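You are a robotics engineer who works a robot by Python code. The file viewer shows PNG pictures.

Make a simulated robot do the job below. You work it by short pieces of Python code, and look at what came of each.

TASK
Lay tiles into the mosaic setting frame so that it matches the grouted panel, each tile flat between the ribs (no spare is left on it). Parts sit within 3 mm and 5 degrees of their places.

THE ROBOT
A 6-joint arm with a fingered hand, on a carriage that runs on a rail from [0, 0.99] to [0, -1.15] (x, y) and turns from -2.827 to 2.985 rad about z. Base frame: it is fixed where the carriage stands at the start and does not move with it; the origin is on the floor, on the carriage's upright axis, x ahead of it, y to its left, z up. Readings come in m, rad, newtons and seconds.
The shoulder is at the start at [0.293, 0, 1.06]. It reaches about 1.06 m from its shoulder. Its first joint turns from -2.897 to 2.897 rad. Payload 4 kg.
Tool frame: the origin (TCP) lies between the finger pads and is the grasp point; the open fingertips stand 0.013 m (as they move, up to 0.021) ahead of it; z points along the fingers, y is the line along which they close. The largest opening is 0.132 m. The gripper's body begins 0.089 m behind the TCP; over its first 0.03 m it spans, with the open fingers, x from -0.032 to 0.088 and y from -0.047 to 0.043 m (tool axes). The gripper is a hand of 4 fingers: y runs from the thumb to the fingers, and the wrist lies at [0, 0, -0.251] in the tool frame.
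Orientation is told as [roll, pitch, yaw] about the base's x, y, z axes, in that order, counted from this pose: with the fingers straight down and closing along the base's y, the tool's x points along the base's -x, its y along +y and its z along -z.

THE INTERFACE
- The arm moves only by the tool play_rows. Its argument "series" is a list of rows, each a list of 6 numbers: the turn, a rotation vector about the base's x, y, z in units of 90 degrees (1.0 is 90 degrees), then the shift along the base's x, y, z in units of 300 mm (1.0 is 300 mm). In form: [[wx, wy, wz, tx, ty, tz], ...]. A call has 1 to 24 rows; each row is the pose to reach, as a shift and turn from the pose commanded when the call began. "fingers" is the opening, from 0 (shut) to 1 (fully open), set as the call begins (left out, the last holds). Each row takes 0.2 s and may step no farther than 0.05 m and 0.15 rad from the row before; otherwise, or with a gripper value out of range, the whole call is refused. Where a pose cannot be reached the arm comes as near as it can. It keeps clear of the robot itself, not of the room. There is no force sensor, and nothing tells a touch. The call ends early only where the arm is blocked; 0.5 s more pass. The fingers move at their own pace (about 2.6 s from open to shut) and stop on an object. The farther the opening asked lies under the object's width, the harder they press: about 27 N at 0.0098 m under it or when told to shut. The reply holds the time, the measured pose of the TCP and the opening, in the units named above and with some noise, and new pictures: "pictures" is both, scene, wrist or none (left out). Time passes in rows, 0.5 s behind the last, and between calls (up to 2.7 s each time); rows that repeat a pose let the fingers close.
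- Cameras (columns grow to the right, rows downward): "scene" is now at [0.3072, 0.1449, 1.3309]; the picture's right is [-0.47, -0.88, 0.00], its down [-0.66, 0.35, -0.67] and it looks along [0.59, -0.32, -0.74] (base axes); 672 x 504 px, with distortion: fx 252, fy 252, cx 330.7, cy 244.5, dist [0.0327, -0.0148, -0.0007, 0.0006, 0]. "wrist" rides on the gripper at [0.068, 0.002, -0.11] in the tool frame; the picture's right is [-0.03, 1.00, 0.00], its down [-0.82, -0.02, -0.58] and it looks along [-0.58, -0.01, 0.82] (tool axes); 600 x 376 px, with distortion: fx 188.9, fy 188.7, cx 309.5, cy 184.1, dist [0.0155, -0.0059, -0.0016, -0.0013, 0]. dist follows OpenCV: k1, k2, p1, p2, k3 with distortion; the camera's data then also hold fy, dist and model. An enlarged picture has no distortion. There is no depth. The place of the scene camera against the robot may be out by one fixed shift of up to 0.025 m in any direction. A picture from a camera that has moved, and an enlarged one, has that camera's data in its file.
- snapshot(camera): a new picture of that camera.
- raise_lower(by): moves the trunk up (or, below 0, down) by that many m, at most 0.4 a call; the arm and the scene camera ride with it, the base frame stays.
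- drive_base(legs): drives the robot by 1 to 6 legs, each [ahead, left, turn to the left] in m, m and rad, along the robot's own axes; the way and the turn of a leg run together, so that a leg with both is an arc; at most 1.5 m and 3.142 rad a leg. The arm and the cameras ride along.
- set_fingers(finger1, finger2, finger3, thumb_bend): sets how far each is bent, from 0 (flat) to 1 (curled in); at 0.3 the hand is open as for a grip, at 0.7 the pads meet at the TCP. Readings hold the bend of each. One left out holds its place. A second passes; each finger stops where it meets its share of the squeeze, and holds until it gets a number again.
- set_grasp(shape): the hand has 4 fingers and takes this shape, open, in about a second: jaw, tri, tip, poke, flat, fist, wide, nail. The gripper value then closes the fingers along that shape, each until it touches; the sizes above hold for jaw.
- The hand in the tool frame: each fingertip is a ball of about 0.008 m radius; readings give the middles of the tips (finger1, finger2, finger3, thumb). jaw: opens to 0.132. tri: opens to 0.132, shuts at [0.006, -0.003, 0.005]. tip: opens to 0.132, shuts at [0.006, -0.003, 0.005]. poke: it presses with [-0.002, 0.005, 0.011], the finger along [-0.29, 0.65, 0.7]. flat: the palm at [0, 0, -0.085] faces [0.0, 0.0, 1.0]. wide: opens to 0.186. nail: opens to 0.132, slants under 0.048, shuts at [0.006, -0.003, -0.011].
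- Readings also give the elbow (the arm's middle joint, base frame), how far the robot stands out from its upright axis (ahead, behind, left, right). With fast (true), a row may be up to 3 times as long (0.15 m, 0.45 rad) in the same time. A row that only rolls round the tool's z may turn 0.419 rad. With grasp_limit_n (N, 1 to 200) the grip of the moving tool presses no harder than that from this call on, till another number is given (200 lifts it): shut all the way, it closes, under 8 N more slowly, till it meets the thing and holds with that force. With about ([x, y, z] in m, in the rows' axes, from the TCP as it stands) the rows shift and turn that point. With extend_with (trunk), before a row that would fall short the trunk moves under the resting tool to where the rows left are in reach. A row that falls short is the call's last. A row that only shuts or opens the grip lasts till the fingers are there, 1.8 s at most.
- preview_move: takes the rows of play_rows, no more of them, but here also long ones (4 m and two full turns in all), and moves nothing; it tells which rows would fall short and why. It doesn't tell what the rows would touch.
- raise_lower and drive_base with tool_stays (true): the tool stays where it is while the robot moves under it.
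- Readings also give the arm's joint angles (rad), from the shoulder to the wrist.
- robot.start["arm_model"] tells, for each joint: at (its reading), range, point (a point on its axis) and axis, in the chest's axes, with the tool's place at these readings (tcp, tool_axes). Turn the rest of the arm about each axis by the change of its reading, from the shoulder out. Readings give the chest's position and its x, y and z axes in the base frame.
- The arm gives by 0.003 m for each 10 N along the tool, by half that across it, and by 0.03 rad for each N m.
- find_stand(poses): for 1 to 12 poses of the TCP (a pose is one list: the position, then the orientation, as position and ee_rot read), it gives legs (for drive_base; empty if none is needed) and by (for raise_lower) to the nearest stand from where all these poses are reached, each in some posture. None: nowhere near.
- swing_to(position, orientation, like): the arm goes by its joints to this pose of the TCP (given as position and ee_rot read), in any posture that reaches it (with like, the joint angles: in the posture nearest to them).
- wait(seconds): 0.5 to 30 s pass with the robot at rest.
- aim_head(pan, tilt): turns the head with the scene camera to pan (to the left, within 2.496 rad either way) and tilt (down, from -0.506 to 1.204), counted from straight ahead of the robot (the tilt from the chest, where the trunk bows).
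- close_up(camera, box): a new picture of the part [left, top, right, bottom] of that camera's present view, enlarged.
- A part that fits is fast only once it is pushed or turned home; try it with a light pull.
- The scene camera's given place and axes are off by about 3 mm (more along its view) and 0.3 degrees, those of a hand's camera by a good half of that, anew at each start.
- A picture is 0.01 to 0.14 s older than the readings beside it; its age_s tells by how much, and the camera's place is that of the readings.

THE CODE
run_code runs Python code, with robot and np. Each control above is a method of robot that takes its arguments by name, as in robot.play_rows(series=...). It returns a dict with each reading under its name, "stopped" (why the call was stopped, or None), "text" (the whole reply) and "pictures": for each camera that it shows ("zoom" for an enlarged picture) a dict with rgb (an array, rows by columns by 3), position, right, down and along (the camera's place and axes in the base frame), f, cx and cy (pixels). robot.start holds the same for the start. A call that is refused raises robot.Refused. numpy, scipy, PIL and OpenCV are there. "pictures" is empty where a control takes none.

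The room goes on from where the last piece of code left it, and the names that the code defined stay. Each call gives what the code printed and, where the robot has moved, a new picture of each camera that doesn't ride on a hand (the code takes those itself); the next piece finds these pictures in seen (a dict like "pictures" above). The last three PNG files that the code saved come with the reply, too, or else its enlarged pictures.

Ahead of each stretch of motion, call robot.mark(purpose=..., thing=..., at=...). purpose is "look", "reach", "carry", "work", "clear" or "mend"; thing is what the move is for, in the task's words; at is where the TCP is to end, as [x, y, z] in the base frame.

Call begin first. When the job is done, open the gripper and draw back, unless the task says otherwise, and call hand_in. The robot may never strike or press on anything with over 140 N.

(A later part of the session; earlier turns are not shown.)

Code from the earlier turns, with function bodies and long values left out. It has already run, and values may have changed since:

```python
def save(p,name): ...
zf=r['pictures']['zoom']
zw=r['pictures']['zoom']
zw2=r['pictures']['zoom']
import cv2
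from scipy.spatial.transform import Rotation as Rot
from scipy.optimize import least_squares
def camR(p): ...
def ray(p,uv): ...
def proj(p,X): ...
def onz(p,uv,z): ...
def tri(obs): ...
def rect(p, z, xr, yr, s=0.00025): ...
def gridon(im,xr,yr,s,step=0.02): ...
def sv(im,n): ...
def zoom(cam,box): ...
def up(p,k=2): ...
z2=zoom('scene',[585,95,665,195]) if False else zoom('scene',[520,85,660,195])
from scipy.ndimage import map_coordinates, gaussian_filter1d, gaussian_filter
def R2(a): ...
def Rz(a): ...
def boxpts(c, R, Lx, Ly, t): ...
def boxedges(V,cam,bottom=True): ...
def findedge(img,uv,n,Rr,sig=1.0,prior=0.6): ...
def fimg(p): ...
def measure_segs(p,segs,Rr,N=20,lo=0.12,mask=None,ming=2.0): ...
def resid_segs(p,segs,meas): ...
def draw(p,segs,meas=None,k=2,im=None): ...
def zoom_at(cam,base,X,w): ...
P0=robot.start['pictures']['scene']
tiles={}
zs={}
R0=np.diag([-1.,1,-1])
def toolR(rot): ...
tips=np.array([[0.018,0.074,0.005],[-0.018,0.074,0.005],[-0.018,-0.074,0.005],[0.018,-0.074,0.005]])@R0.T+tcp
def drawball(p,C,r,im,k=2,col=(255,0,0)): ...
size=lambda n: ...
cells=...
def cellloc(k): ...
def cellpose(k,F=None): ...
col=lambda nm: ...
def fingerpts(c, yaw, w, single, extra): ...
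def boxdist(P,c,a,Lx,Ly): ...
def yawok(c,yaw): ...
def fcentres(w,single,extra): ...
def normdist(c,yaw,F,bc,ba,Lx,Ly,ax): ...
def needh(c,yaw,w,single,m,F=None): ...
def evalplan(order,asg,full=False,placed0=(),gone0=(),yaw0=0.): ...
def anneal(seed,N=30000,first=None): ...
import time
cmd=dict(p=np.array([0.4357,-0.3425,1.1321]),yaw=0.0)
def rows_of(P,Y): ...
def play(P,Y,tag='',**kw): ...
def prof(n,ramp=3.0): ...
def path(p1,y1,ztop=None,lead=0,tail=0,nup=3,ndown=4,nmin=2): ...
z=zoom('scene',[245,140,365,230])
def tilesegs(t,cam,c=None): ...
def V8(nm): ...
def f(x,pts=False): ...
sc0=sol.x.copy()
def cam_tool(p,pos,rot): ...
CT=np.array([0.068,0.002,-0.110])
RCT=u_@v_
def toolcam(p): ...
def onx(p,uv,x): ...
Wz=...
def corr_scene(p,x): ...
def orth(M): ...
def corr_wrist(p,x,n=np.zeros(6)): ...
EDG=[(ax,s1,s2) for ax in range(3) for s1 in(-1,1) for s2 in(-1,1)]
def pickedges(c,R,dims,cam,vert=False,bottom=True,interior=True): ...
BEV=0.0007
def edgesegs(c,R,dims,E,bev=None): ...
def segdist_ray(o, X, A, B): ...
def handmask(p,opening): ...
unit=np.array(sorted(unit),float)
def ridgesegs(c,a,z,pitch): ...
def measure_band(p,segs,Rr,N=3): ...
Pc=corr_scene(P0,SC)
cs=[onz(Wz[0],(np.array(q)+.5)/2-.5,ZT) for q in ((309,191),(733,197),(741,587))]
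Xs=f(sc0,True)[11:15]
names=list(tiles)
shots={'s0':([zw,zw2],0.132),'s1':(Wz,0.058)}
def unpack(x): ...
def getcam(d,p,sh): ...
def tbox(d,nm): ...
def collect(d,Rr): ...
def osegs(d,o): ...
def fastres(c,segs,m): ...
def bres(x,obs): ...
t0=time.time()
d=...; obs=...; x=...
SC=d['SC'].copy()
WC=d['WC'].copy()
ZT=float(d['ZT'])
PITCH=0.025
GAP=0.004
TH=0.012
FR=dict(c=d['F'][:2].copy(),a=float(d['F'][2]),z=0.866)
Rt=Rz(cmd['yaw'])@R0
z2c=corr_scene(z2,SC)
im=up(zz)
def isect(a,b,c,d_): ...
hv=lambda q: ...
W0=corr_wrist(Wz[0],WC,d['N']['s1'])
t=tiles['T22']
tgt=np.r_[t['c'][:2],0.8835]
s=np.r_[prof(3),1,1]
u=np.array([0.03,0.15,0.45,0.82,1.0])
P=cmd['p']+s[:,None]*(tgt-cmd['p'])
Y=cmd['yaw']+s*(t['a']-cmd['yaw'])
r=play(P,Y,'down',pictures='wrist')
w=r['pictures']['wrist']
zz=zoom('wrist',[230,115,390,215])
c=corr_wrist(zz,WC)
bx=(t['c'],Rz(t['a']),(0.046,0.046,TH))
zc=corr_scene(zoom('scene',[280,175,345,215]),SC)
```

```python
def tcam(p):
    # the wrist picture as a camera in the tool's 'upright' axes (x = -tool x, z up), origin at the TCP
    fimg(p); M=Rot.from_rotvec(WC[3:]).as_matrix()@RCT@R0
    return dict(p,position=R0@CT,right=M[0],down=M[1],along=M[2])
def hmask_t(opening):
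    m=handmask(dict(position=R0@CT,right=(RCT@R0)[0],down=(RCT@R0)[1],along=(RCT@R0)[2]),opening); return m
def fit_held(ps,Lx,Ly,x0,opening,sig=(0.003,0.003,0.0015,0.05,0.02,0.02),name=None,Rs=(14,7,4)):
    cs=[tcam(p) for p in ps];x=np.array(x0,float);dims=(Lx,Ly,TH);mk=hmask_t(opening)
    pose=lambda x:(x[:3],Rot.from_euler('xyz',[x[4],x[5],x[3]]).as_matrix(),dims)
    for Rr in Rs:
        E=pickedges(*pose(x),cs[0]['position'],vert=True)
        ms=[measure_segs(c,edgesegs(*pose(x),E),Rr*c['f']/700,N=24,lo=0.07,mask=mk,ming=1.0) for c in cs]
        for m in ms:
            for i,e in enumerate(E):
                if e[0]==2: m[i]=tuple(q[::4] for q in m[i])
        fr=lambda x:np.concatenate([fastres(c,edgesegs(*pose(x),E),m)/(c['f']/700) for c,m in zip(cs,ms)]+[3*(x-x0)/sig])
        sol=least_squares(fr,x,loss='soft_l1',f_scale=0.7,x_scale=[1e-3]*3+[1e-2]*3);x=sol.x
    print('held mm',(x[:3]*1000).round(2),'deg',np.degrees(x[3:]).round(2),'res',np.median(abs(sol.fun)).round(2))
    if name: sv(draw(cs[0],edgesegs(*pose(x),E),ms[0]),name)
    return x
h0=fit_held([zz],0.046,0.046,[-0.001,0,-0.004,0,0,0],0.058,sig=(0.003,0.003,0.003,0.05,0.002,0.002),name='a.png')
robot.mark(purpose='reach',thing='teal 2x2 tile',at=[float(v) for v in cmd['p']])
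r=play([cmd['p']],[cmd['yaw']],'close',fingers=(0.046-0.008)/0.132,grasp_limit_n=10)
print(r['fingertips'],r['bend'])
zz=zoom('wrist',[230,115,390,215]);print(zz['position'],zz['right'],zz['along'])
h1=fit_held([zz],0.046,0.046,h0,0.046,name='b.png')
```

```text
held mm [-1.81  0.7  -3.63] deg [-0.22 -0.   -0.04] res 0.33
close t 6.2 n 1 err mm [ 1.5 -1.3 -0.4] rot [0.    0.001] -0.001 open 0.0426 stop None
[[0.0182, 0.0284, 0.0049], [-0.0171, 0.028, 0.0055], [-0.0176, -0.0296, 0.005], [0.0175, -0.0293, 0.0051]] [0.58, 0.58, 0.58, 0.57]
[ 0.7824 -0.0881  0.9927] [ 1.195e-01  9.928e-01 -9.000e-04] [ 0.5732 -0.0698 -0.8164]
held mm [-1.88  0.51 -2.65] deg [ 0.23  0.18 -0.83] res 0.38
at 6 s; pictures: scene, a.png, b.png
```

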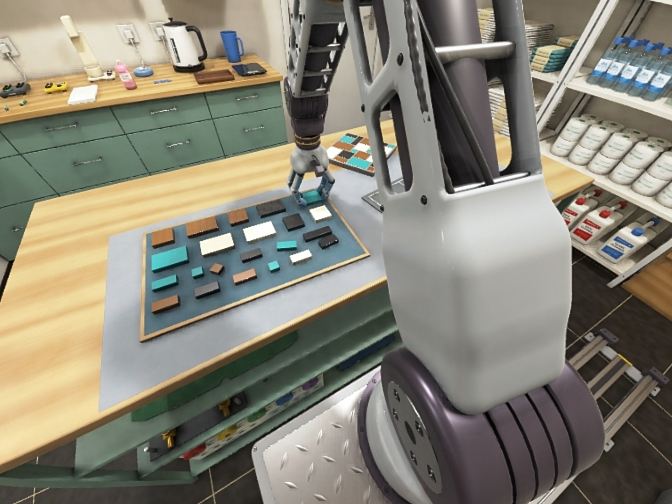

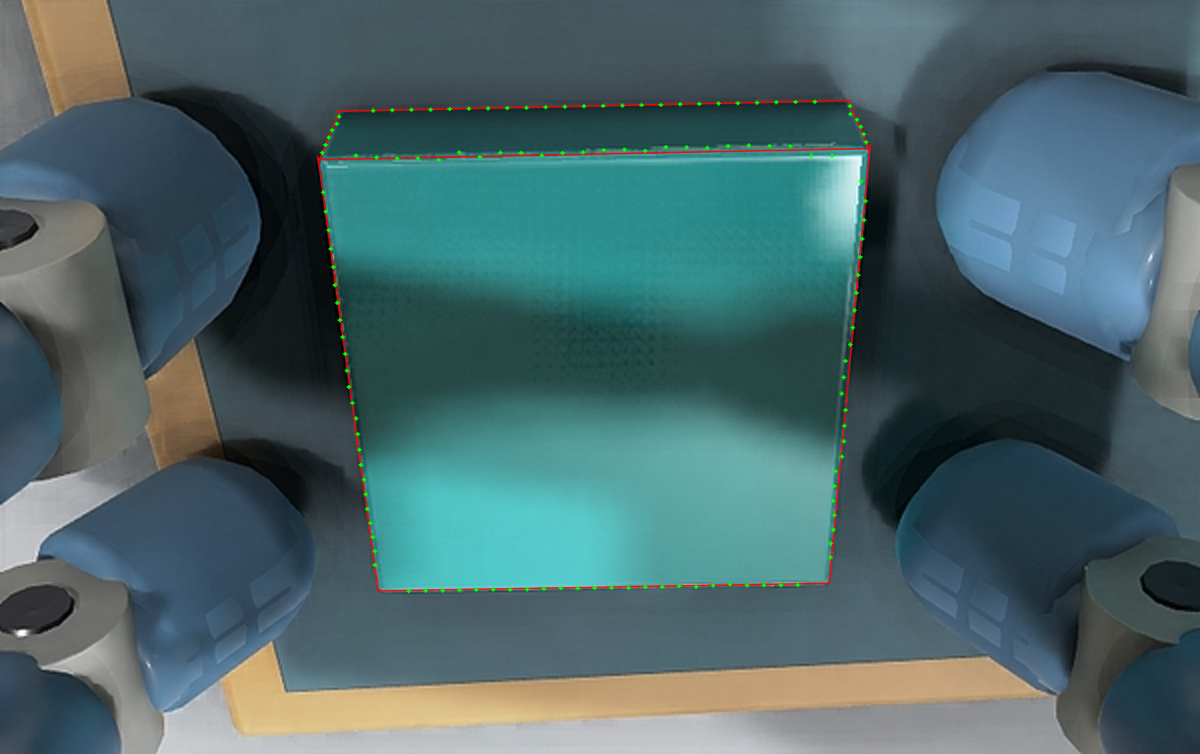

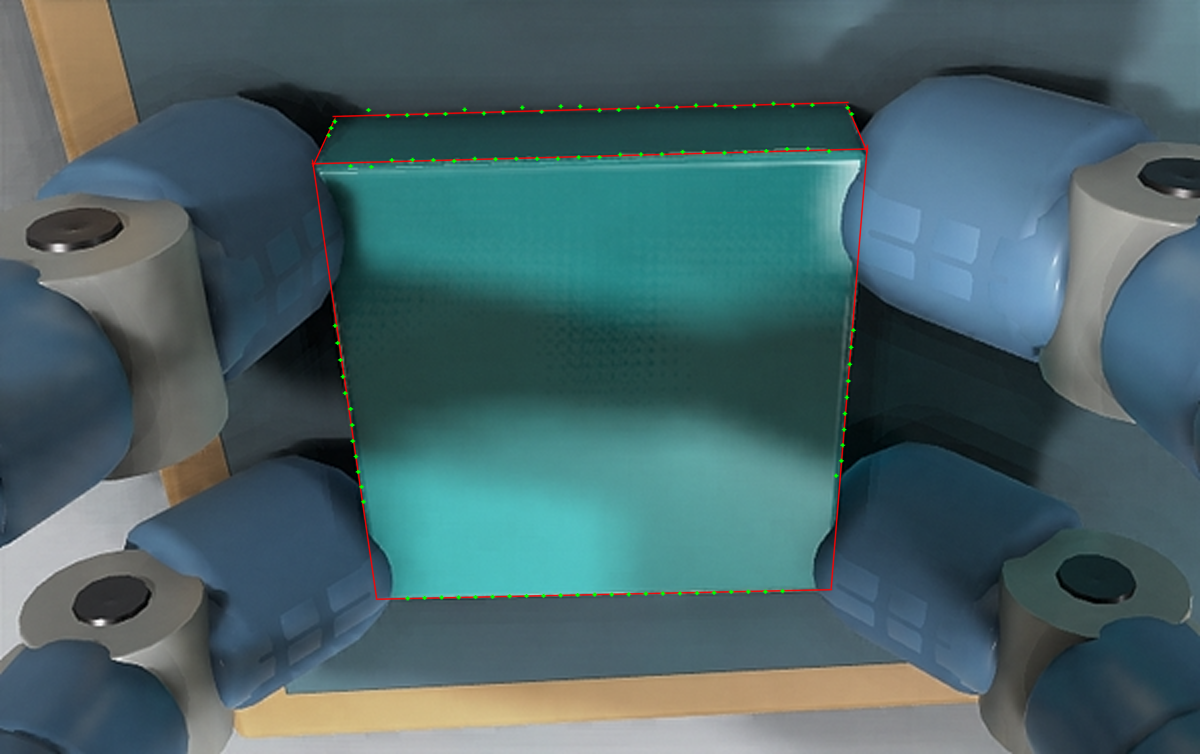

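```python
def cellpose(k,F=None):
    F=F or FR; q,nx,ny=cellloc(k); return F['c']+R2(F['a'])@q*PITCH,F['a'],nx,ny
c,a,_,_=cellpose(3);yaw=a-h1[3];tgt=np.r_[c-R2(yaw)@h1[:2],0.896]
P,Y=path(tgt,yaw,ztop=0.925,lead=1,tail=1,nup=3,ndown=4)
robot.mark(purpose='carry',thing='teal 2x2 tile',at=[float(v) for v in np.r_[tgt[:2],0.882]])
r=play(P,Y,'carry',pictures='wrist');w=r['pictures']['wrist'];print(w['position'],w['right'],w['along']);print(r['fingertips'])
sv(up(w),'a.png')
zz=zoom('wrist',[230,115,390,215]);h2=fit_held([zz],0.046,0.046,h1,0.043,name='b.png')
za=zoom('wrist',[260,40,360,103]);sv(up(za),'c.png')
```

```text
carry t 8.8 n 12 err mm [2.2 0.4 0.5] rot [-0.001 -0.005] -0.004 open 0.0426 stop None
[ 0.7176 -0.4091  1.006 ] [-1.233e-01  9.923e-01 -6.000e-04] [ 0.5761  0.0711 -0.8143]
[[0.0182, 0.0284, 0.0049], [-0.0171, 0.028, 0.0055], [-0.0176, -0.0296, 0.005], [0.0175, -0.0293, 0.0051]]
held mm [-1.56  0.45 -2.81] deg [ 0.27  0.25 -0.02] res 0.22
at 9 s; pictures: scene, a.png, b.png, c.png
```

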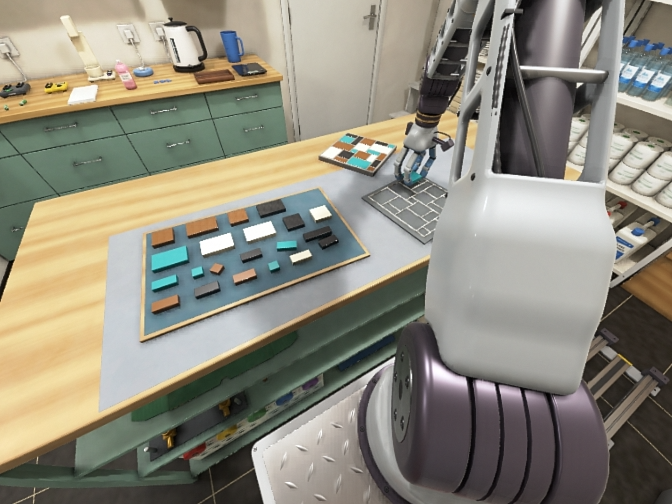

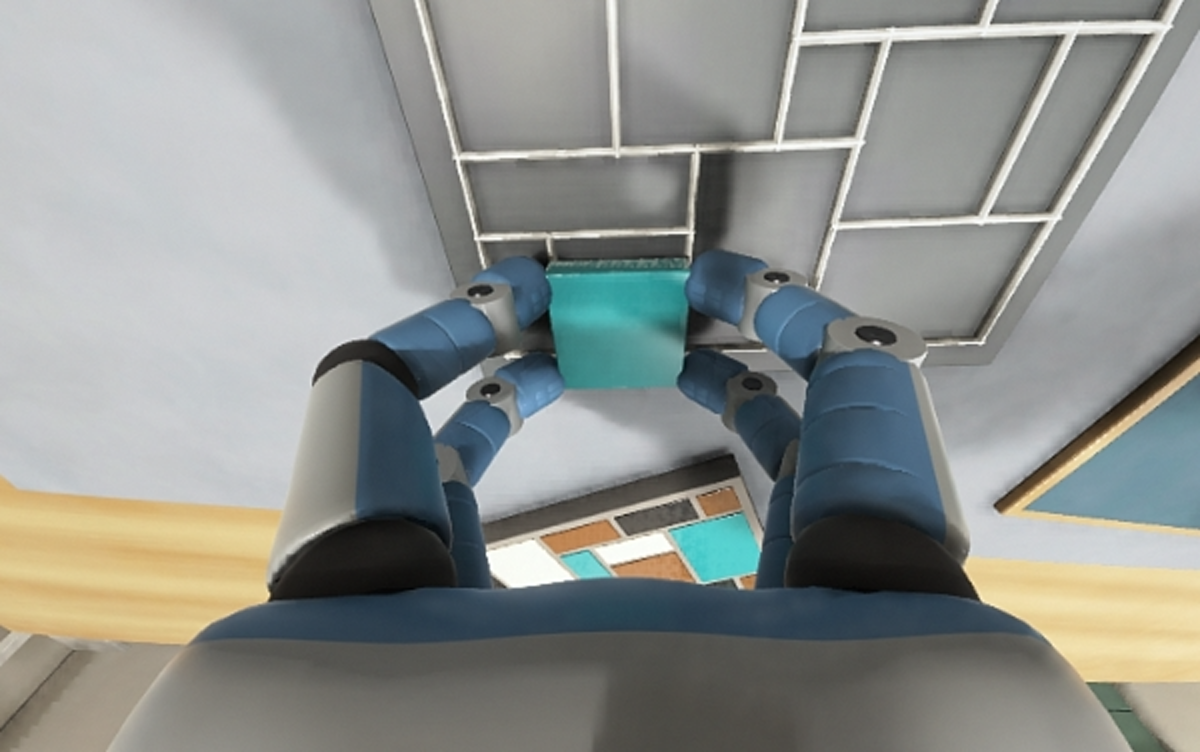

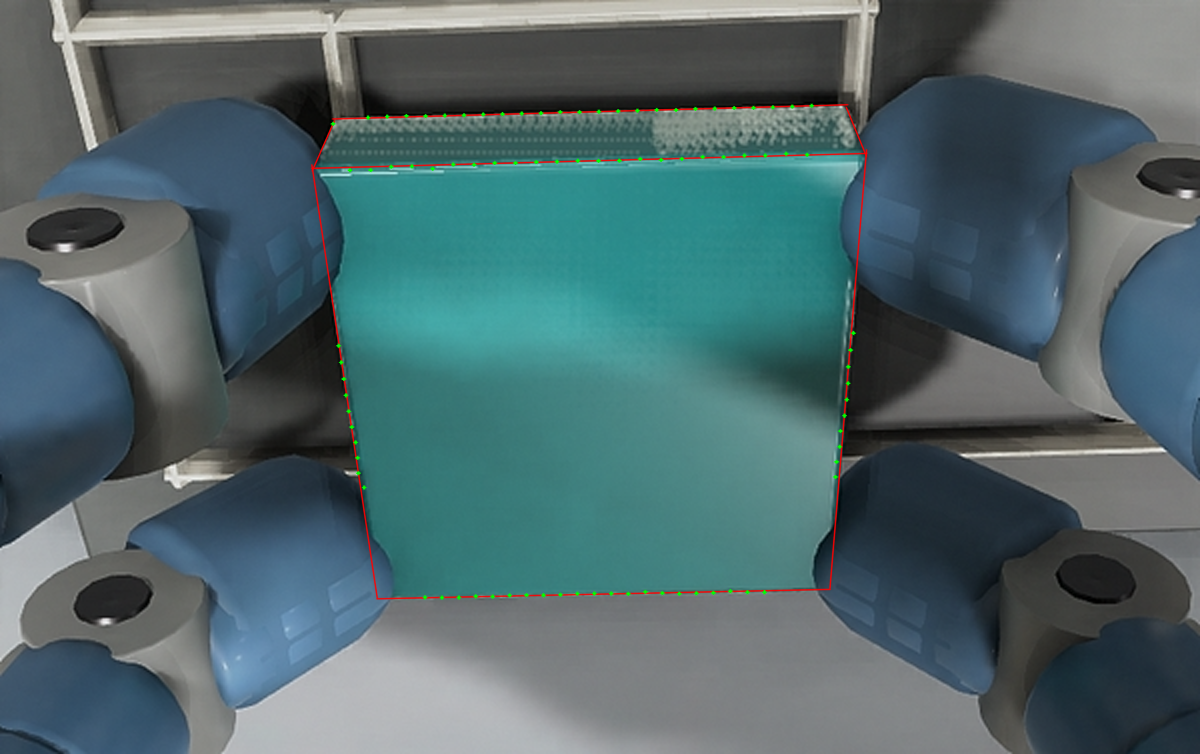

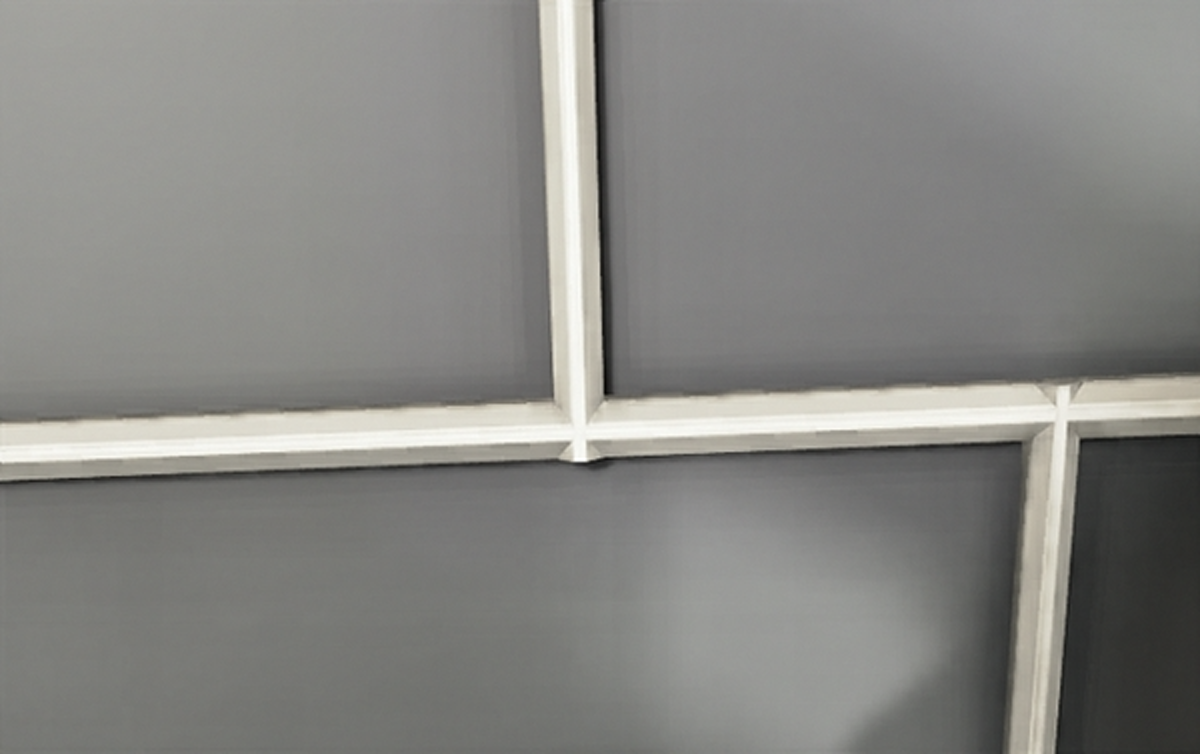

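```python
Fz=[zoom('wrist',b_) for b_ in ([190,0,350,100],[330,0,490,100],[440,0,600,100],[215,70,375,170],[370,70,530,170])]
zb=zoom('wrist',[480,60,580,123]);sv(up(zb),'a.png')
def frame_t(F=None):
    F=F or FR; c=R2(-cmd['yaw'])@(F['c']-cmd['p'][:2]); return np.r_[c,F['z']-cmd['p'][2],F['a']-cmd['yaw'],0,0]
RIB=np.array([0.0014,0.0028,0.0004,0.004]) # half width, eave height, top half width, top height
def fpose(x): return x[:3],Rot.from_euler('xyz',[x[4],x[5],0]).as_matrix()@Rz(x[3])
def ribpick(x,cam,rib):
    c,R=fpose(x);o=R.T@(cam-c);E=[]
    for A,B in unit*PITCH:
        d=(B-A)/PITCH;n=np.array([-d[1],d[0]]);off=n@(o[:2]-A)
        for s in(-1,1):
            e=s*off/o[2]   # >0: this side faces the camera
            if e>-0.75*(rib[0]-rib[2])/(rib[3]-rib[1]): E.append((A,B,s*n,0,-1))
            elif e<-1.2*(rib[0]-rib[2])/(rib[3]-rib[1]): E.append((A,B,s*n,1,-1))
            if abs(e)<0.35 and e>-0.3: E.append((A,B,s*n,1,-1))
    return E
def ribsegs(x,E,rib):
    c,R=fpose(x);A=np.array([np.r_[a+n*rib[2*k],rib[2*k+1]] for a,b,n,k,_ in E])@R.T+c;B=np.array([np.r_[b+n*rib[2*k],rib[2*k+1]] for a,b,n,k,_ in E])@R.T+c
    return list(zip(A,B))
def ridge_t(x,rib):
    c,R=fpose(x);Q=np.concatenate([unit*PITCH,np.full((len(unit),2,1),rib[3])],2)@R.T+c;return [(a,b) for a,b in Q]
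x=frame_t();print(x)
c=tcam(za);sv(draw(c,[s for s in ridge_t(x,RIB)]),'b.png')
c=tcam(Fz[2]);sv(draw(c,[s for s in ridge_t(x,RIB)]),'c.png')
```

```text
[-0.07707785  0.05021279 -0.03        0.00395411  0.          0.        ]
at 9 s; pictures: a.png, b.png, c.png
```

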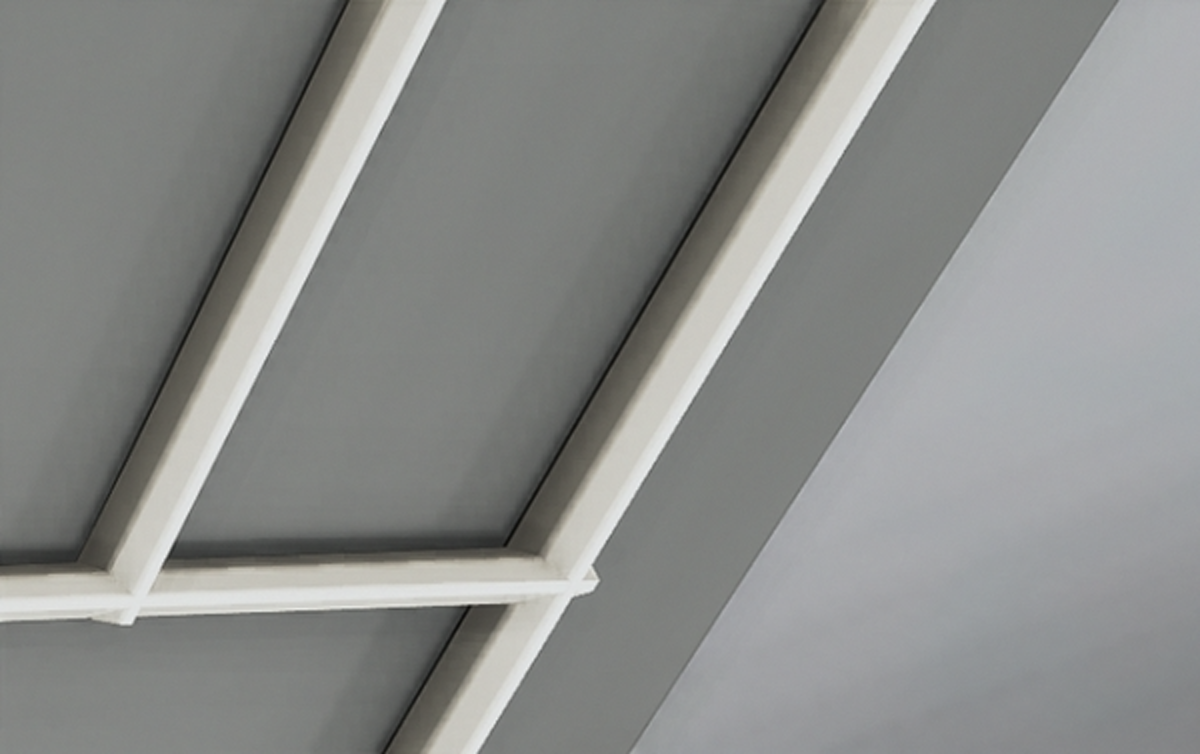

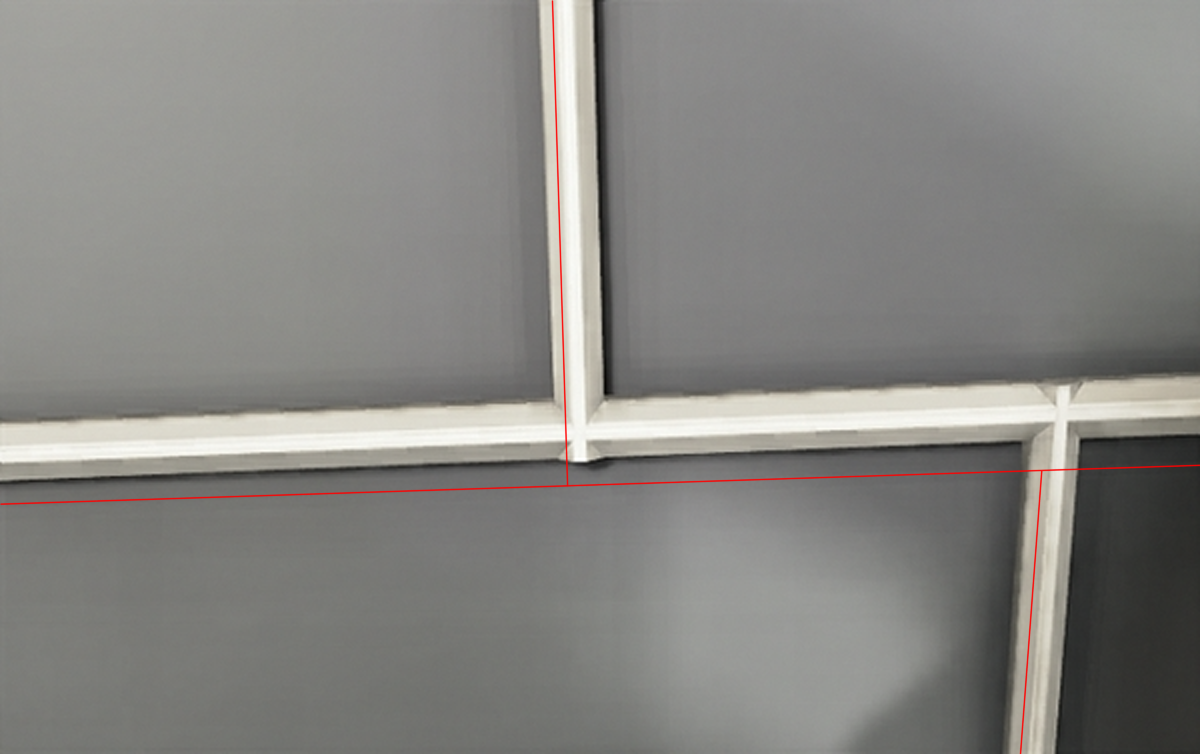

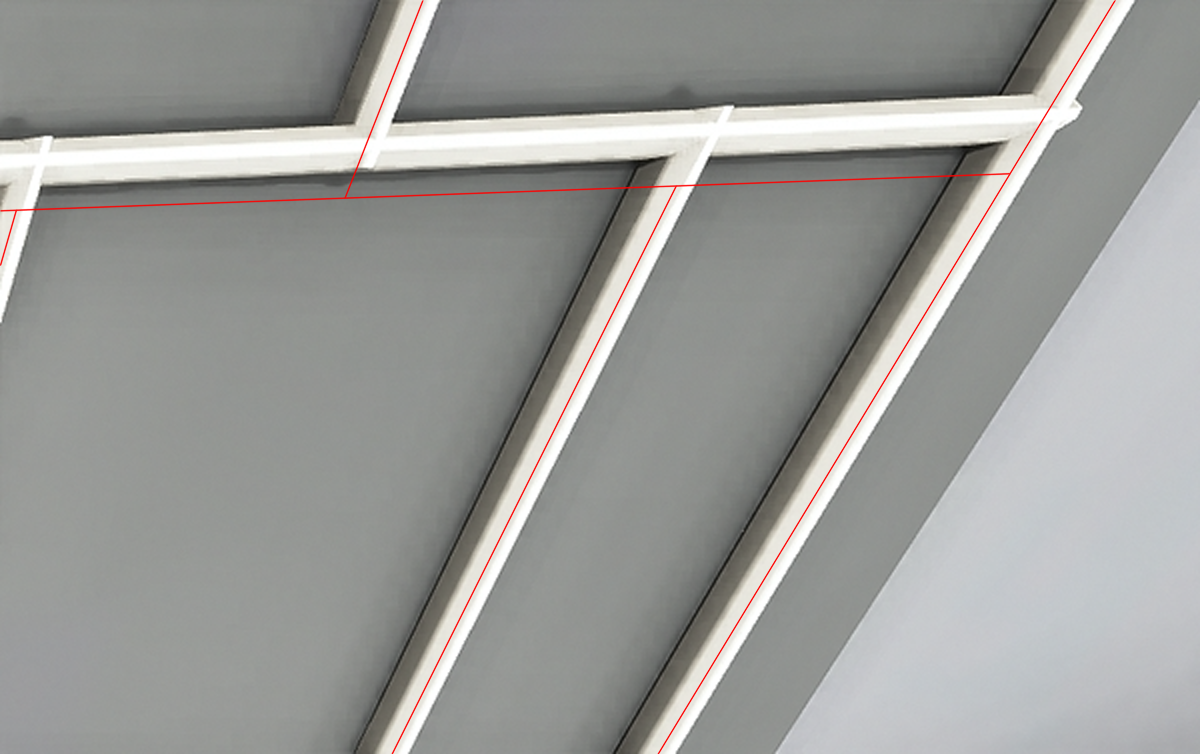

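```python
placed={}   # cell -> (dx,dy,dyaw) in the frame's axes
def raybox_hit(o,X,c,R,dims,shr=0.0):
    h=np.array(dims)/2-shr; oo=R.T@(o-c)+[0,0,dims[2]/2]; D=(X-o)@R
    with np.errstate(divide='ignore',invalid='ignore'):
        t1=(-h-oo)/D;t2=(h-oo)/D
    tn=np.minimum(t1,t2).max(1);tf=np.maximum(t1,t2).min(1); return (tn<tf)&(tn<1)&(tf>0)
def placedbox(k,x,q=None):
    c,R=fpose(x);g,nx,ny=cellloc(k);q=placed[k] if q is None else q
    return c+R@np.r_[g*PITCH+q[:2],TH],R@Rz(q[2]),(size(nx),size(ny),TH)
def heldbox(h,Lx,Ly): return h[:3],Rot.from_euler('xyz',[h[4],h[5],h[3]]).as_matrix(),(Lx,Ly,TH)
def lum(p):
    if '_l' not in p: p['_l']=fimg(p).mean(2)
    return p['_l']
def poledge(img,uv,n,Rr,sig=0.9):
    ts=np.arange(-Rr,Rr+0.01,0.5);P=uv[:,None,:]+ts[None,:,None]*n[:,None,:]
    pr=map_coordinates(img,[P[...,1],P[...,0]],order=1,mode='nearest')
    g=-gaussian_filter1d(pr,sig*2,axis=1,order=1,mode='nearest')*2
    k=np.clip((g*np.exp(-0.5*(ts/(Rr*0.7))**2)).argmax(1),1,len(ts)-2);i=np.arange(len(k))
    for _ in range(3): k=np.clip(k+(g[i,k+1]>g[i,k]).astype(int)-(g[i,k-1]>g[i,k]).astype(int),1,len(ts)-2)
    a,b,c=g[i,k-1],g[i,k],g[i,k+1];return ts[k]+0.5*np.clip(0.5*(a-c)/np.minimum(a-2*b+c,-1e-6),-1,1),b
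UA=np.repeat(unit*PITCH,4,0);US=np.tile([.2,.4,.6,.8],len(unit))
UP=UA[:,0]+US[:,None]*(UA[:,1]-UA[:,0]);UD=(UA[:,1]-UA[:,0])/PITCH;UN=np.c_[-UD[:,1],UD[:,0]]
def visible(o,X,boxes,mk,grow=0.0004):
    ok=mk(X,None) if mk else np.ones(len(X),bool)
    for bx in boxes: ok&=~raybox_hit(o,X,*bx,shr=-grow)
    return ok
def inimg(c,X,m):
    uv=proj(c,X);H,W=c['rgb'].shape[:2];return uv,((X-c['position'])@c['along']>0.03)&(uv[:,0]>m)&(uv[:,0]<W-m)&(uv[:,1]>m)&(uv[:,1]<H-m)
def ribpts(o,rib):
    # sample points on usable rib edges: base xy, outward normal, kind (0 eave,1 top), direction
    sl=(rib[0]-rib[2])/(rib[3]-rib[1]);out=[]
    for s in(-1,1):
        e=s*((o[:2]-UP)*UN).sum(1)/o[2]
        for kind,ok in((0,e>-0.6*sl),(1,e<-1.3*sl)):
            out.append((UP[ok],s*UN[ok],np.full(ok.sum(),kind),UD[ok]))
    return [np.concatenate(q) for q in zip(*out)]
def ribX(P,N,K,rib): return np.c_[P+N*rib[2*K][:,None],rib[2*K+1]]
def normals(c,X,D,out=None):
    uv=proj(c,X);d=proj(c,X+D*1e-3)-uv;d/=np.linalg.norm(d,axis=1)[:,None];n=np.c_[-d[:,1],d[:,0]]
    if out is not None: n*=np.sign(((proj(c,X+out*1e-3)-uv)*n).sum(1))[:,None]
    return n
z0_=lambda a:np.c_[a,np.zeros(len(a))]
def coarse_frame(cs,x,boxes,mk,rng=0.004):
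    c0,R=fpose(x);X=np.c_[UP,np.full(len(UP),RIB[3]-0.0003)]@R.T+c0;Nn=z0_(UN)@R.T
    ok=visible(cs[0]['position'],X,boxes,mk,0.001);X=X[ok];Nn=Nn[ok];ax=np.abs(UN[ok,0])>0.5
    ds=np.arange(-rng,rng+1e-9,0.0002);sc=np.zeros((2,len(ds)))
    for c in cs:
        _,ii=inimg(c,X,12)
        for a,sel in((0,ax&ii),(1,~ax&ii)):
            if sel.sum()==0: continue
            uv=proj(c,X[sel][:,None]+ds[None,:,None]*R[:,a]);pr=map_coordinates(lum(c),[uv[...,1],uv[...,0]],order=1,mode='nearest')
            sc[a]+=pr.sum(0)
    sc=gaussian_filter1d(sc,2,axis=1);x=x.copy();x[:3]+=R[:,0]*ds[sc[0].argmax()]+R[:,1]*ds[sc[1].argmax()];return x
def rib_obs(cs,x,rib,boxes,mk,Rmm):
    c0,R=fpose(x);o=cs[0]['position'];P,N,K,D=ribpts(R.T@(o-c0),rib);X=ribX(P,N,K,rib)@R.T+c0
    ok=visible(o,X,boxes,mk,0.0006);obs=[]
    for c in cs:
        Rr=max(2.5,Rmm*1e-3*c['f']/0.14);uv,ii=inimg(c,X,Rr+2);ii&=ok
        if ii.sum()==0: continue
        n=normals(c,X[ii],z0_(D[ii])@R.T,z0_(N[ii])@R.T);t,g=poledge(lum(c),uv[ii],n,Rr);gd=g>3
        obs.append((c,P[ii][gd],N[ii][gd],K[ii][gd],(uv[ii]+t[:,None]*n)[gd],n[gd]))
    return obs
def rib_res(x,rib,obs):
    c0,R=fpose(x);return np.concatenate([((proj(c,ribX(P,N,K,rib)@R.T+c0)-q)*n).sum(1)/(c['f']/700) for c,P,N,K,q,n in obs]+[np.zeros(0)])
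cs=[tcam(p) for p in Fz+[za,zb]];mk=hmask_t(0.043);boxes=[heldbox(h2,.046,.046)]
x=coarse_frame(cs,frame_t(),boxes,mk);print(x)
rib=RIB.copy()
for Rmm in(1.6,1.0,0.7,0.6):
    obs=rib_obs(cs,x,rib,boxes,mk,Rmm)
    sol=least_squares(lambda v:np.r_[rib_res(v[:6],np.r_[v[6:],0.004],obs),(v[6:]-RIB[:3])/0.001],np.r_[x,rib[:3]],loss='soft_l1',f_scale=0.4,x_scale=1e-3);x=sol.x[:6];rib=np.r_[sol.x[6:],0.004]
    print((x[:3]*1000).round(2),np.degrees(x[3:]).round(2),(rib*1000).round(2),len(sol.fun),np.median(abs(sol.fun)).round(2))
def showobs(c,obs,x,rib):
    im=up(c);c0,R=fpose(x)
    for cc,P,N,K,q,n in obs:
        if cc is c:
            for a,b in zip(q,proj(c,ribX(P,N,K,rib)@R.T+c0)):
                cv2.circle(im,tuple(np.round((a*2+.5)*16).astype(int)),48,(0,200,0),1,cv2.LINE_AA,4);cv2.circle(im,tuple(np.round((b*2+.5)*16).astype(int)),20,(255,0,0),-1,cv2.LINE_AA,4)
    return im
sv(showobs(cs[3],obs,x,rib),'a.png');sv(showobs(cs[6],obs,x,rib),'b.png')
# wall foot of the outer rib, and the plate's edge, from the enlarged picture
c0,R=fpose(x);c=cs[6]
for uv in((824,0),(508,545),(385,750)):
    o,dd=ray(c,hv(uv));o=R.T@(o-c0);dd=R.T@dd;print('foot z',(o+dd*(0.1-rib[0]-o[1])/dd[1]).round(4))
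```

```text
[-0.07988099  0.05100171 -0.03        0.00395411  0.          0.        ]
[-79.85  50.77 -29.84] [ 0.52 -0.01  0.09] [1.29 2.8  0.4  4.  ] 316 0.19
[-79.84  50.76 -29.69] [ 0.53 -0.01  0.11] [1.3  2.65 0.53 4.  ] 346 0.15
[-79.84  50.76 -29.49] [ 0.53 -0.01  0.11] [1.3  2.45 0.31 4.  ] 345 0.15
[-79.84  50.76 -29.49] [ 0.53 -0.01  0.11] [1.3  2.46 0.32 4.  ] 365 0.14
foot z [0.0214 0.0987 0.0002]
foot z [0.0486 0.0987 0.0003]
foot z [0.0608 0.0987 0.0002]
at 9 s; pictures: a.png, b.png
```

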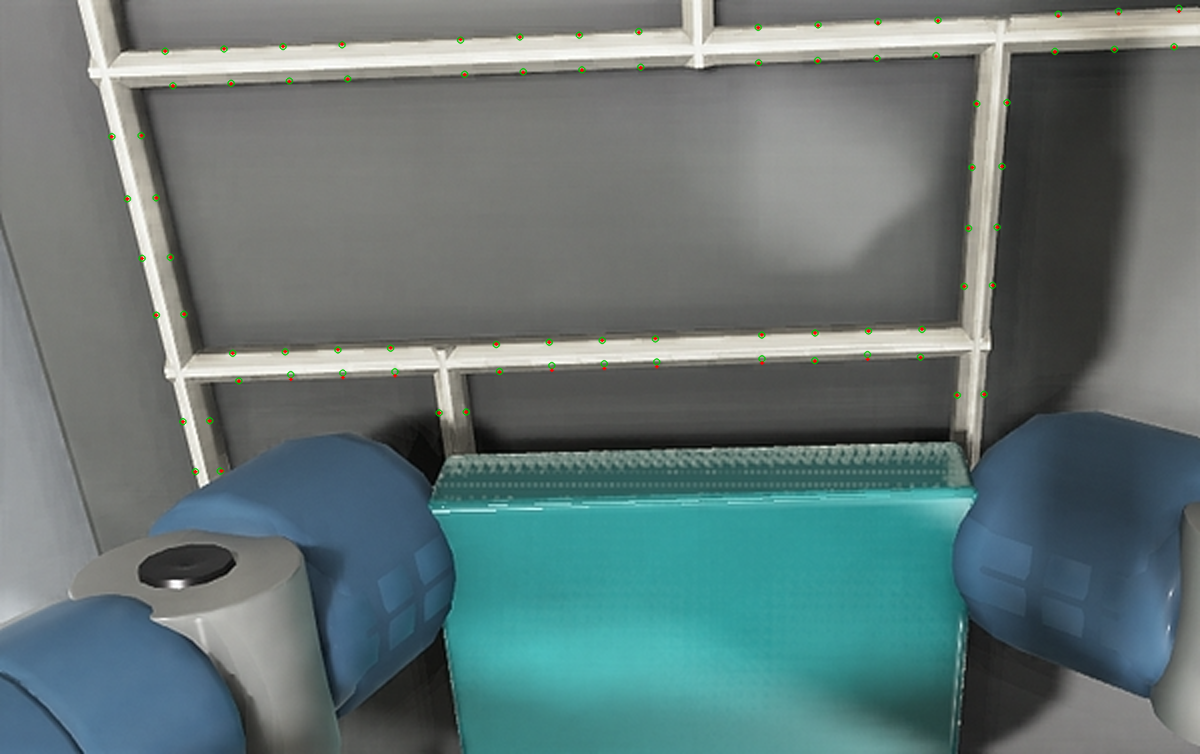

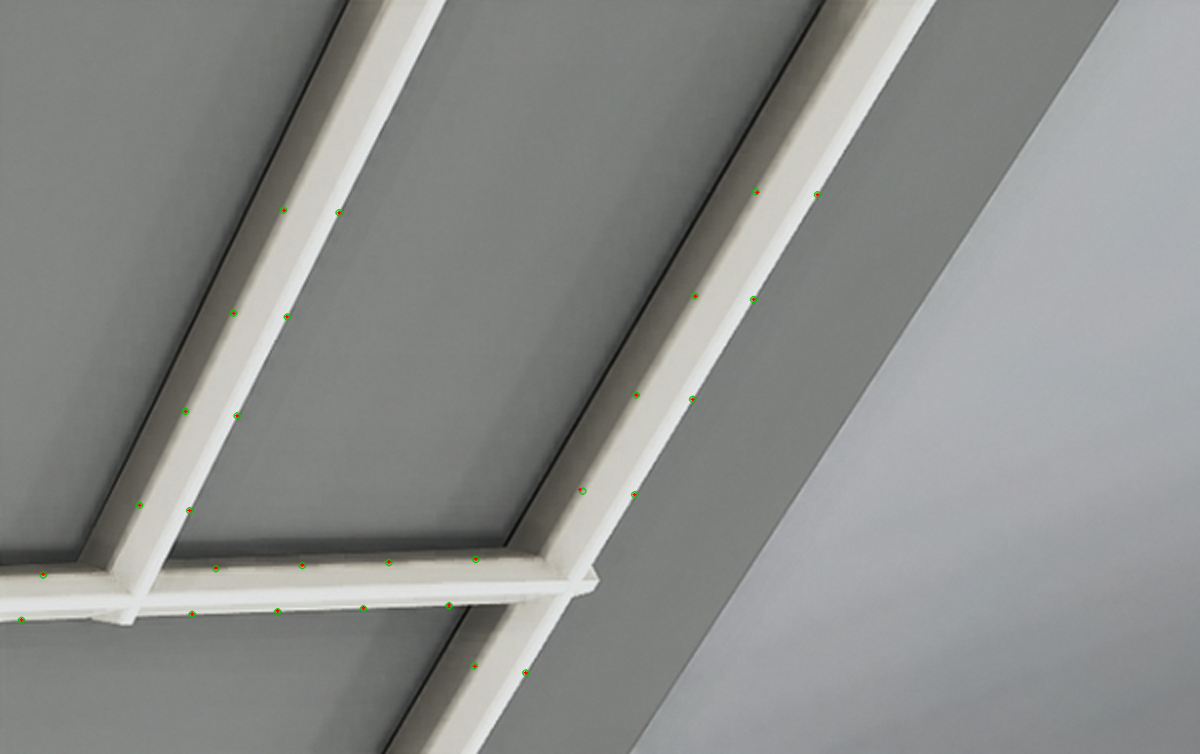

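```python
RIB=np.array([0.0013,0.0023,0.00032,0.0038]);x[2]+=0.0002
BOX_H=[230,115,390,215]
BOXES=([190,0,350,100],[330,0,490,100],[215,70,375,170],[370,70,530,170],[70,0,230,100],[80,70,240,170],[440,0,600,100],[230,165,390,265])
def tile_obs(cs,x,boxes,mk,Rmm,ks,hb=None):
    obs=[];o=cs[0]['position']
    for k in ks:
        bx=placedbox(k,x);E=pickedges(*bx,o,bottom=False,interior=True)
        segs=edgesegs(*bx,E);oth=[placedbox(m,x) for m in placed if m!=k]+list(hb or [])
        c0,R=fpose(x)
        for (A,B),e in zip(segs,E):
            L=np.linalg.norm(B-A);N=int(L/0.005);s=np.linspace(0.003/L,1-0.003/L,N);X=A+s[:,None]*(B-A);ok=visible(o,X,oth,mk,0.0006)
            if ok.sum()==0: continue
            Xl=(X-bx[0])@bx[1]
            for c in cs:
                Rr=max(2.5,Rmm*1e-3*c['f']/0.13);uv,ii=inimg(c,X,Rr+2);ii&=ok
                if ii.sum()==0: continue
                n=normals(c,X[ii],np.tile((B-A)/L,(ii.sum(),1)));t,g=findedge(fimg(c),uv[ii],n,Rr);gd=g>2
                if gd.sum(): obs.append((c,k,Xl[ii][gd],(uv[ii]+t[:,None]*n)[gd],n[gd]))
    return obs
def tile_res(x,obs,q=None):
    out=[np.zeros(0)];bxs={}
    for c,k,Xl,uv,n in obs:
        if k not in bxs: bxs[k]=placedbox(k,x,q)
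        out.append(((proj(c,Xl@bxs[k][1].T+bxs[k][0])-uv)*n).sum(1)/(c['f']/700))
    return np.concatenate(out)
def fit_frame(cs,x0,hb,opening,coarse=True,skip=()):
    mk=hmask_t(opening);x=np.array(x0,float);ks=[k for k in placed if k not in skip]
    bxs=lambda x:[placedbox(k,x) for k in placed]+list(hb)
    if coarse: x=coarse_frame(cs,x,bxs(x),mk)
    xp=x.copy()
    for Rmm in(1.6,1.0,0.6):
        ro=rib_obs(cs,x,RIB,bxs(x),mk,Rmm);to=tile_obs(cs,x,None,mk,Rmm,ks,hb) if len(placed)>5 else []
        sol=least_squares(lambda v:np.r_[rib_res(v,RIB,ro),0.4*tile_res(v,to),(v-xp)/[.003,.003,.002,.01,.003,.003]],x,loss='soft_l1',f_scale=0.4,x_scale=1e-3);x=sol.x
    nr=len(rib_res(x,RIB,ro));sd=np.sqrt(np.diag(np.linalg.inv(sol.jac.T@sol.jac)))*0.5
    print('frame: shift from guess',((x-x0)[:3]*1000).round(1),'deg',np.degrees((x-x0)[3:]).round(2),'n',nr,len(sol.fun)-nr-6,'res',np.median(abs(sol.fun[:nr])).round(2),'sd',(sd[:3]*1000).round(2))
    return x,ro,to
def offset(k,x,h):
    # held tile's bottom centre against its cell, in the tool's upright axes
    c0,R=fpose(x);g,nx,ny=cellloc(k);hc,hR,_=heldbox(h,0,0);bc=hc-hR[:,2]*TH;q=R.T@(bc-c0)-np.r_[g*PITCH,0]
    M=R.T@hR;dy=(np.arctan2(M[1,0],M[0,0])+np.pi/4)%(np.pi/2)-np.pi/4;tilt=M[:2,2]
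    print('offset in frame axes mm',(q*1000).round(2),'yaw',np.degrees(dy).round(2),'tilt',np.degrees(tilt).round(2));return q,dy,tilt
def look(k,h,Lx,Ly,opening,x0=None,name=None,coarse=True):
    hz=zoom('wrist',BOX_H if max(Lx,Ly)<0.06 else [210,100,410,225]);h=fit_held([hz],Lx,Ly,h,opening,name=name)
    cs=[tcam(zoom('wrist',b_)) for b_ in BOXES]
    x,ro,to=fit_frame(cs,frame_t() if x0 is None else x0,[heldbox(h,Lx,Ly)],opening,coarse)
    return (h,x)+offset(k,x,h)+(cs,ro,to)
def corrected(q,dy,h,zb):
    # command that puts the tile on the cell's centre with its bottom zb over the floor
    yaw=cmd['yaw']-dy;p=cmd['p'].copy();p[:2]+=-R2(FR['a'])@q[:2]+(R2(cmd['yaw'])-R2(yaw))@h[:2];p[2]+=zb-q[2];return p,yaw
def lower(p,yaw,tag,n=3,**kw):
    s={1:[1],2:[.8,1],3:[.6,1,1],4:[.55,1,1,1]}[n];u={1:[1],2:[.6,1],3:[.3,.75,1],4:[.2,.55,.87,1]}[n]
    P=cmd['p']+np.array(s)[:,None]*(p-cmd['p']);P[:,2]=cmd['p'][2]+np.array(u)*(p[2]-cmd['p'][2]);Y=cmd['yaw']+np.array(s)*(yaw-cmd['yaw'])
    return play(P,Y,tag,**kw)
def moved(x,p0,y0):
    # frame's pose in the hand's axes after the hand went from (p0,y0) to cmd
    x=x.copy();x[:2]=R2(-cmd['yaw'])@(R2(y0)@x[:2]+p0[:2]-cmd['p'][:2]);x[2]+=p0[2]-cmd['p'][2];x[3]+=y0-cmd['yaw'];return x
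q,dy,tilt=offset(3,x,h2);p0,y0=cmd['p'].copy(),cmd['yaw'];x3a=x.copy()
p,yaw=corrected(q,dy,h2,0.0052);print((p-p0).round(4),yaw-y0)
r=lower(p,yaw,'lower',pictures='wrist');w=r['pictures']['wrist'];print(w['position'],w['right'],w['along'])
h3,x,q,dy,tilt,cs,ro,to=look(3,h2,.046,.046,0.043,moved(x,p0,y0),name='a.png')
```

```text
offset in frame axes mm [ 2.8  -0.98 14.62] yaw -0.26 tilt [-0.13 -0.26]
[-0.0029  0.0005 -0.0094] 0.004510095631749089
lower t 9.8 n 3 err mm [1.7 0.  0.7] rot [ 0.    -0.002] -0.001 open 0.0426 stop None
[ 0.7134 -0.4091  0.9962] [-0.1319  0.9912  0.001 ] [ 0.5744  0.0773 -0.8149]
held mm [-1.62  0.11 -2.64] deg [ 0.34  0.15 -0.14] res 0.2
frame: shift from guess [ 1.  -0.  -0.3] deg [-0.23  0.04 -0.01] n 293 0 res 0.14 sd [0.01 0.01 0.02]
offset in frame axes mm [-0.78 -0.01  5.65] yaw 0.3 tilt [-0.24 -0.12]
at 10 s; pictures: scene, a.png
```

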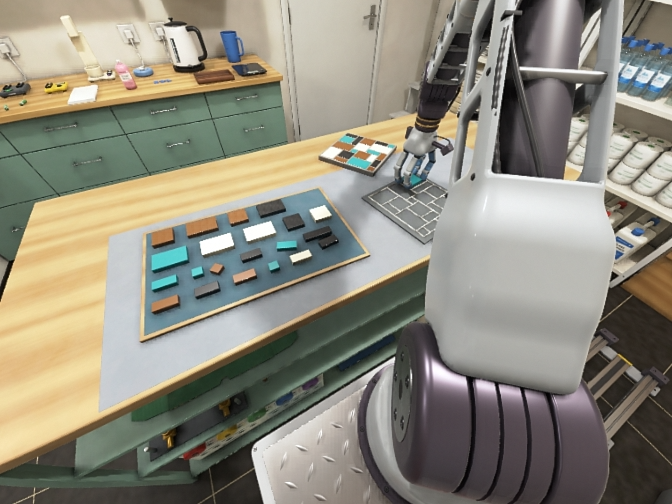

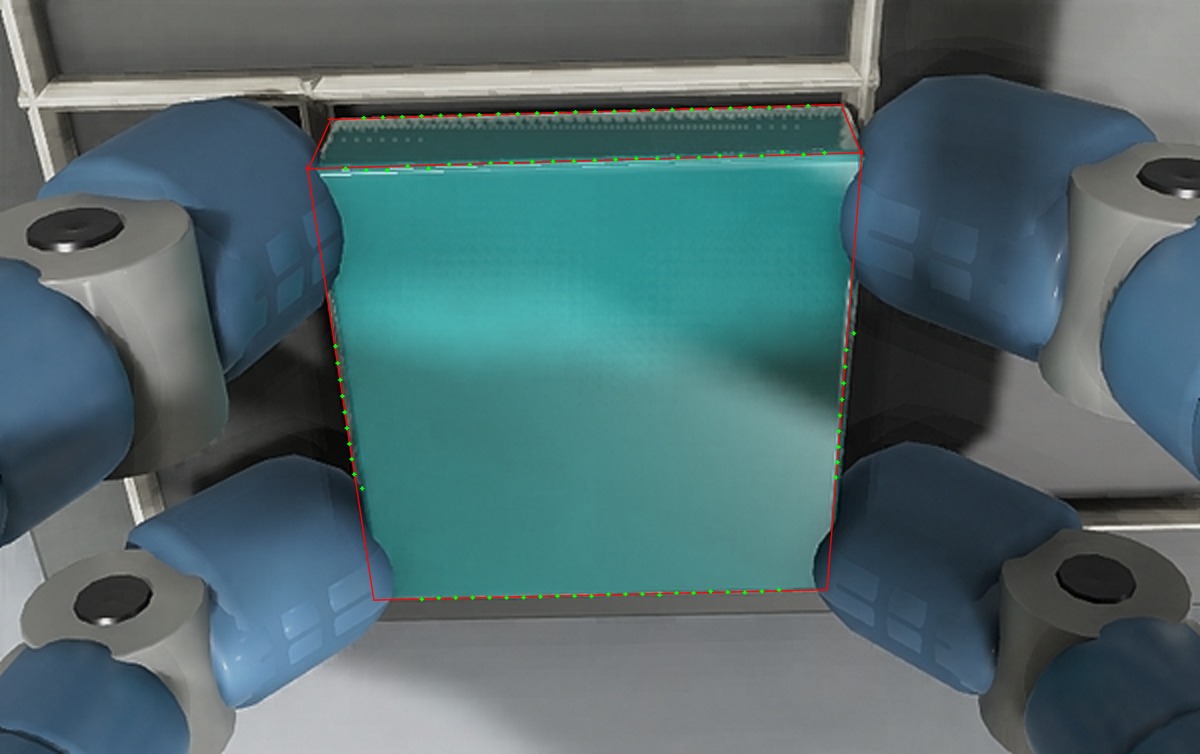

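```python
za=zoom('wrist',[260,120,360,183]);c=tcam(za)
im=up(za,2);sv(im,'a.png')
def unwrap(c,h,Lx,Ly,s=0.00006,m=0.003):
    hc,hR,_=heldbox(h,Lx,Ly);xs=np.arange(Lx/2+m,-Lx/2-m,-s);ys=np.arange(Ly/2+m,-Ly/2-m,-s);Y,X=np.meshgrid(ys,xs)
    uv=proj(c,np.stack([X,Y,0*X],-1)@hR.T+hc).astype(np.float32);im=cv2.remap(np.ascontiguousarray(c['rgb']),uv[...,0],uv[...,1],cv2.INTER_CUBIC)
    k=int(round(m/s));H,W=im.shape[:2]
    for yy in range(k,H-k,40): im[yy:yy+6,k]=(255,0,0);im[yy:yy+6,W-1-k]=(255,0,0)
    for xx in range(k,W-k,40): im[k,xx:xx+6]=(255,0,0);im[H-1-k,xx:xx+6]=(255,0,0)
    return im
hz=zoom('wrist',[255,125,365,200]);sv(unwrap(tcam(hz),h2,.046,.046),'b.png')
```

```text
at 10 s; pictures: a.png, b.png
```

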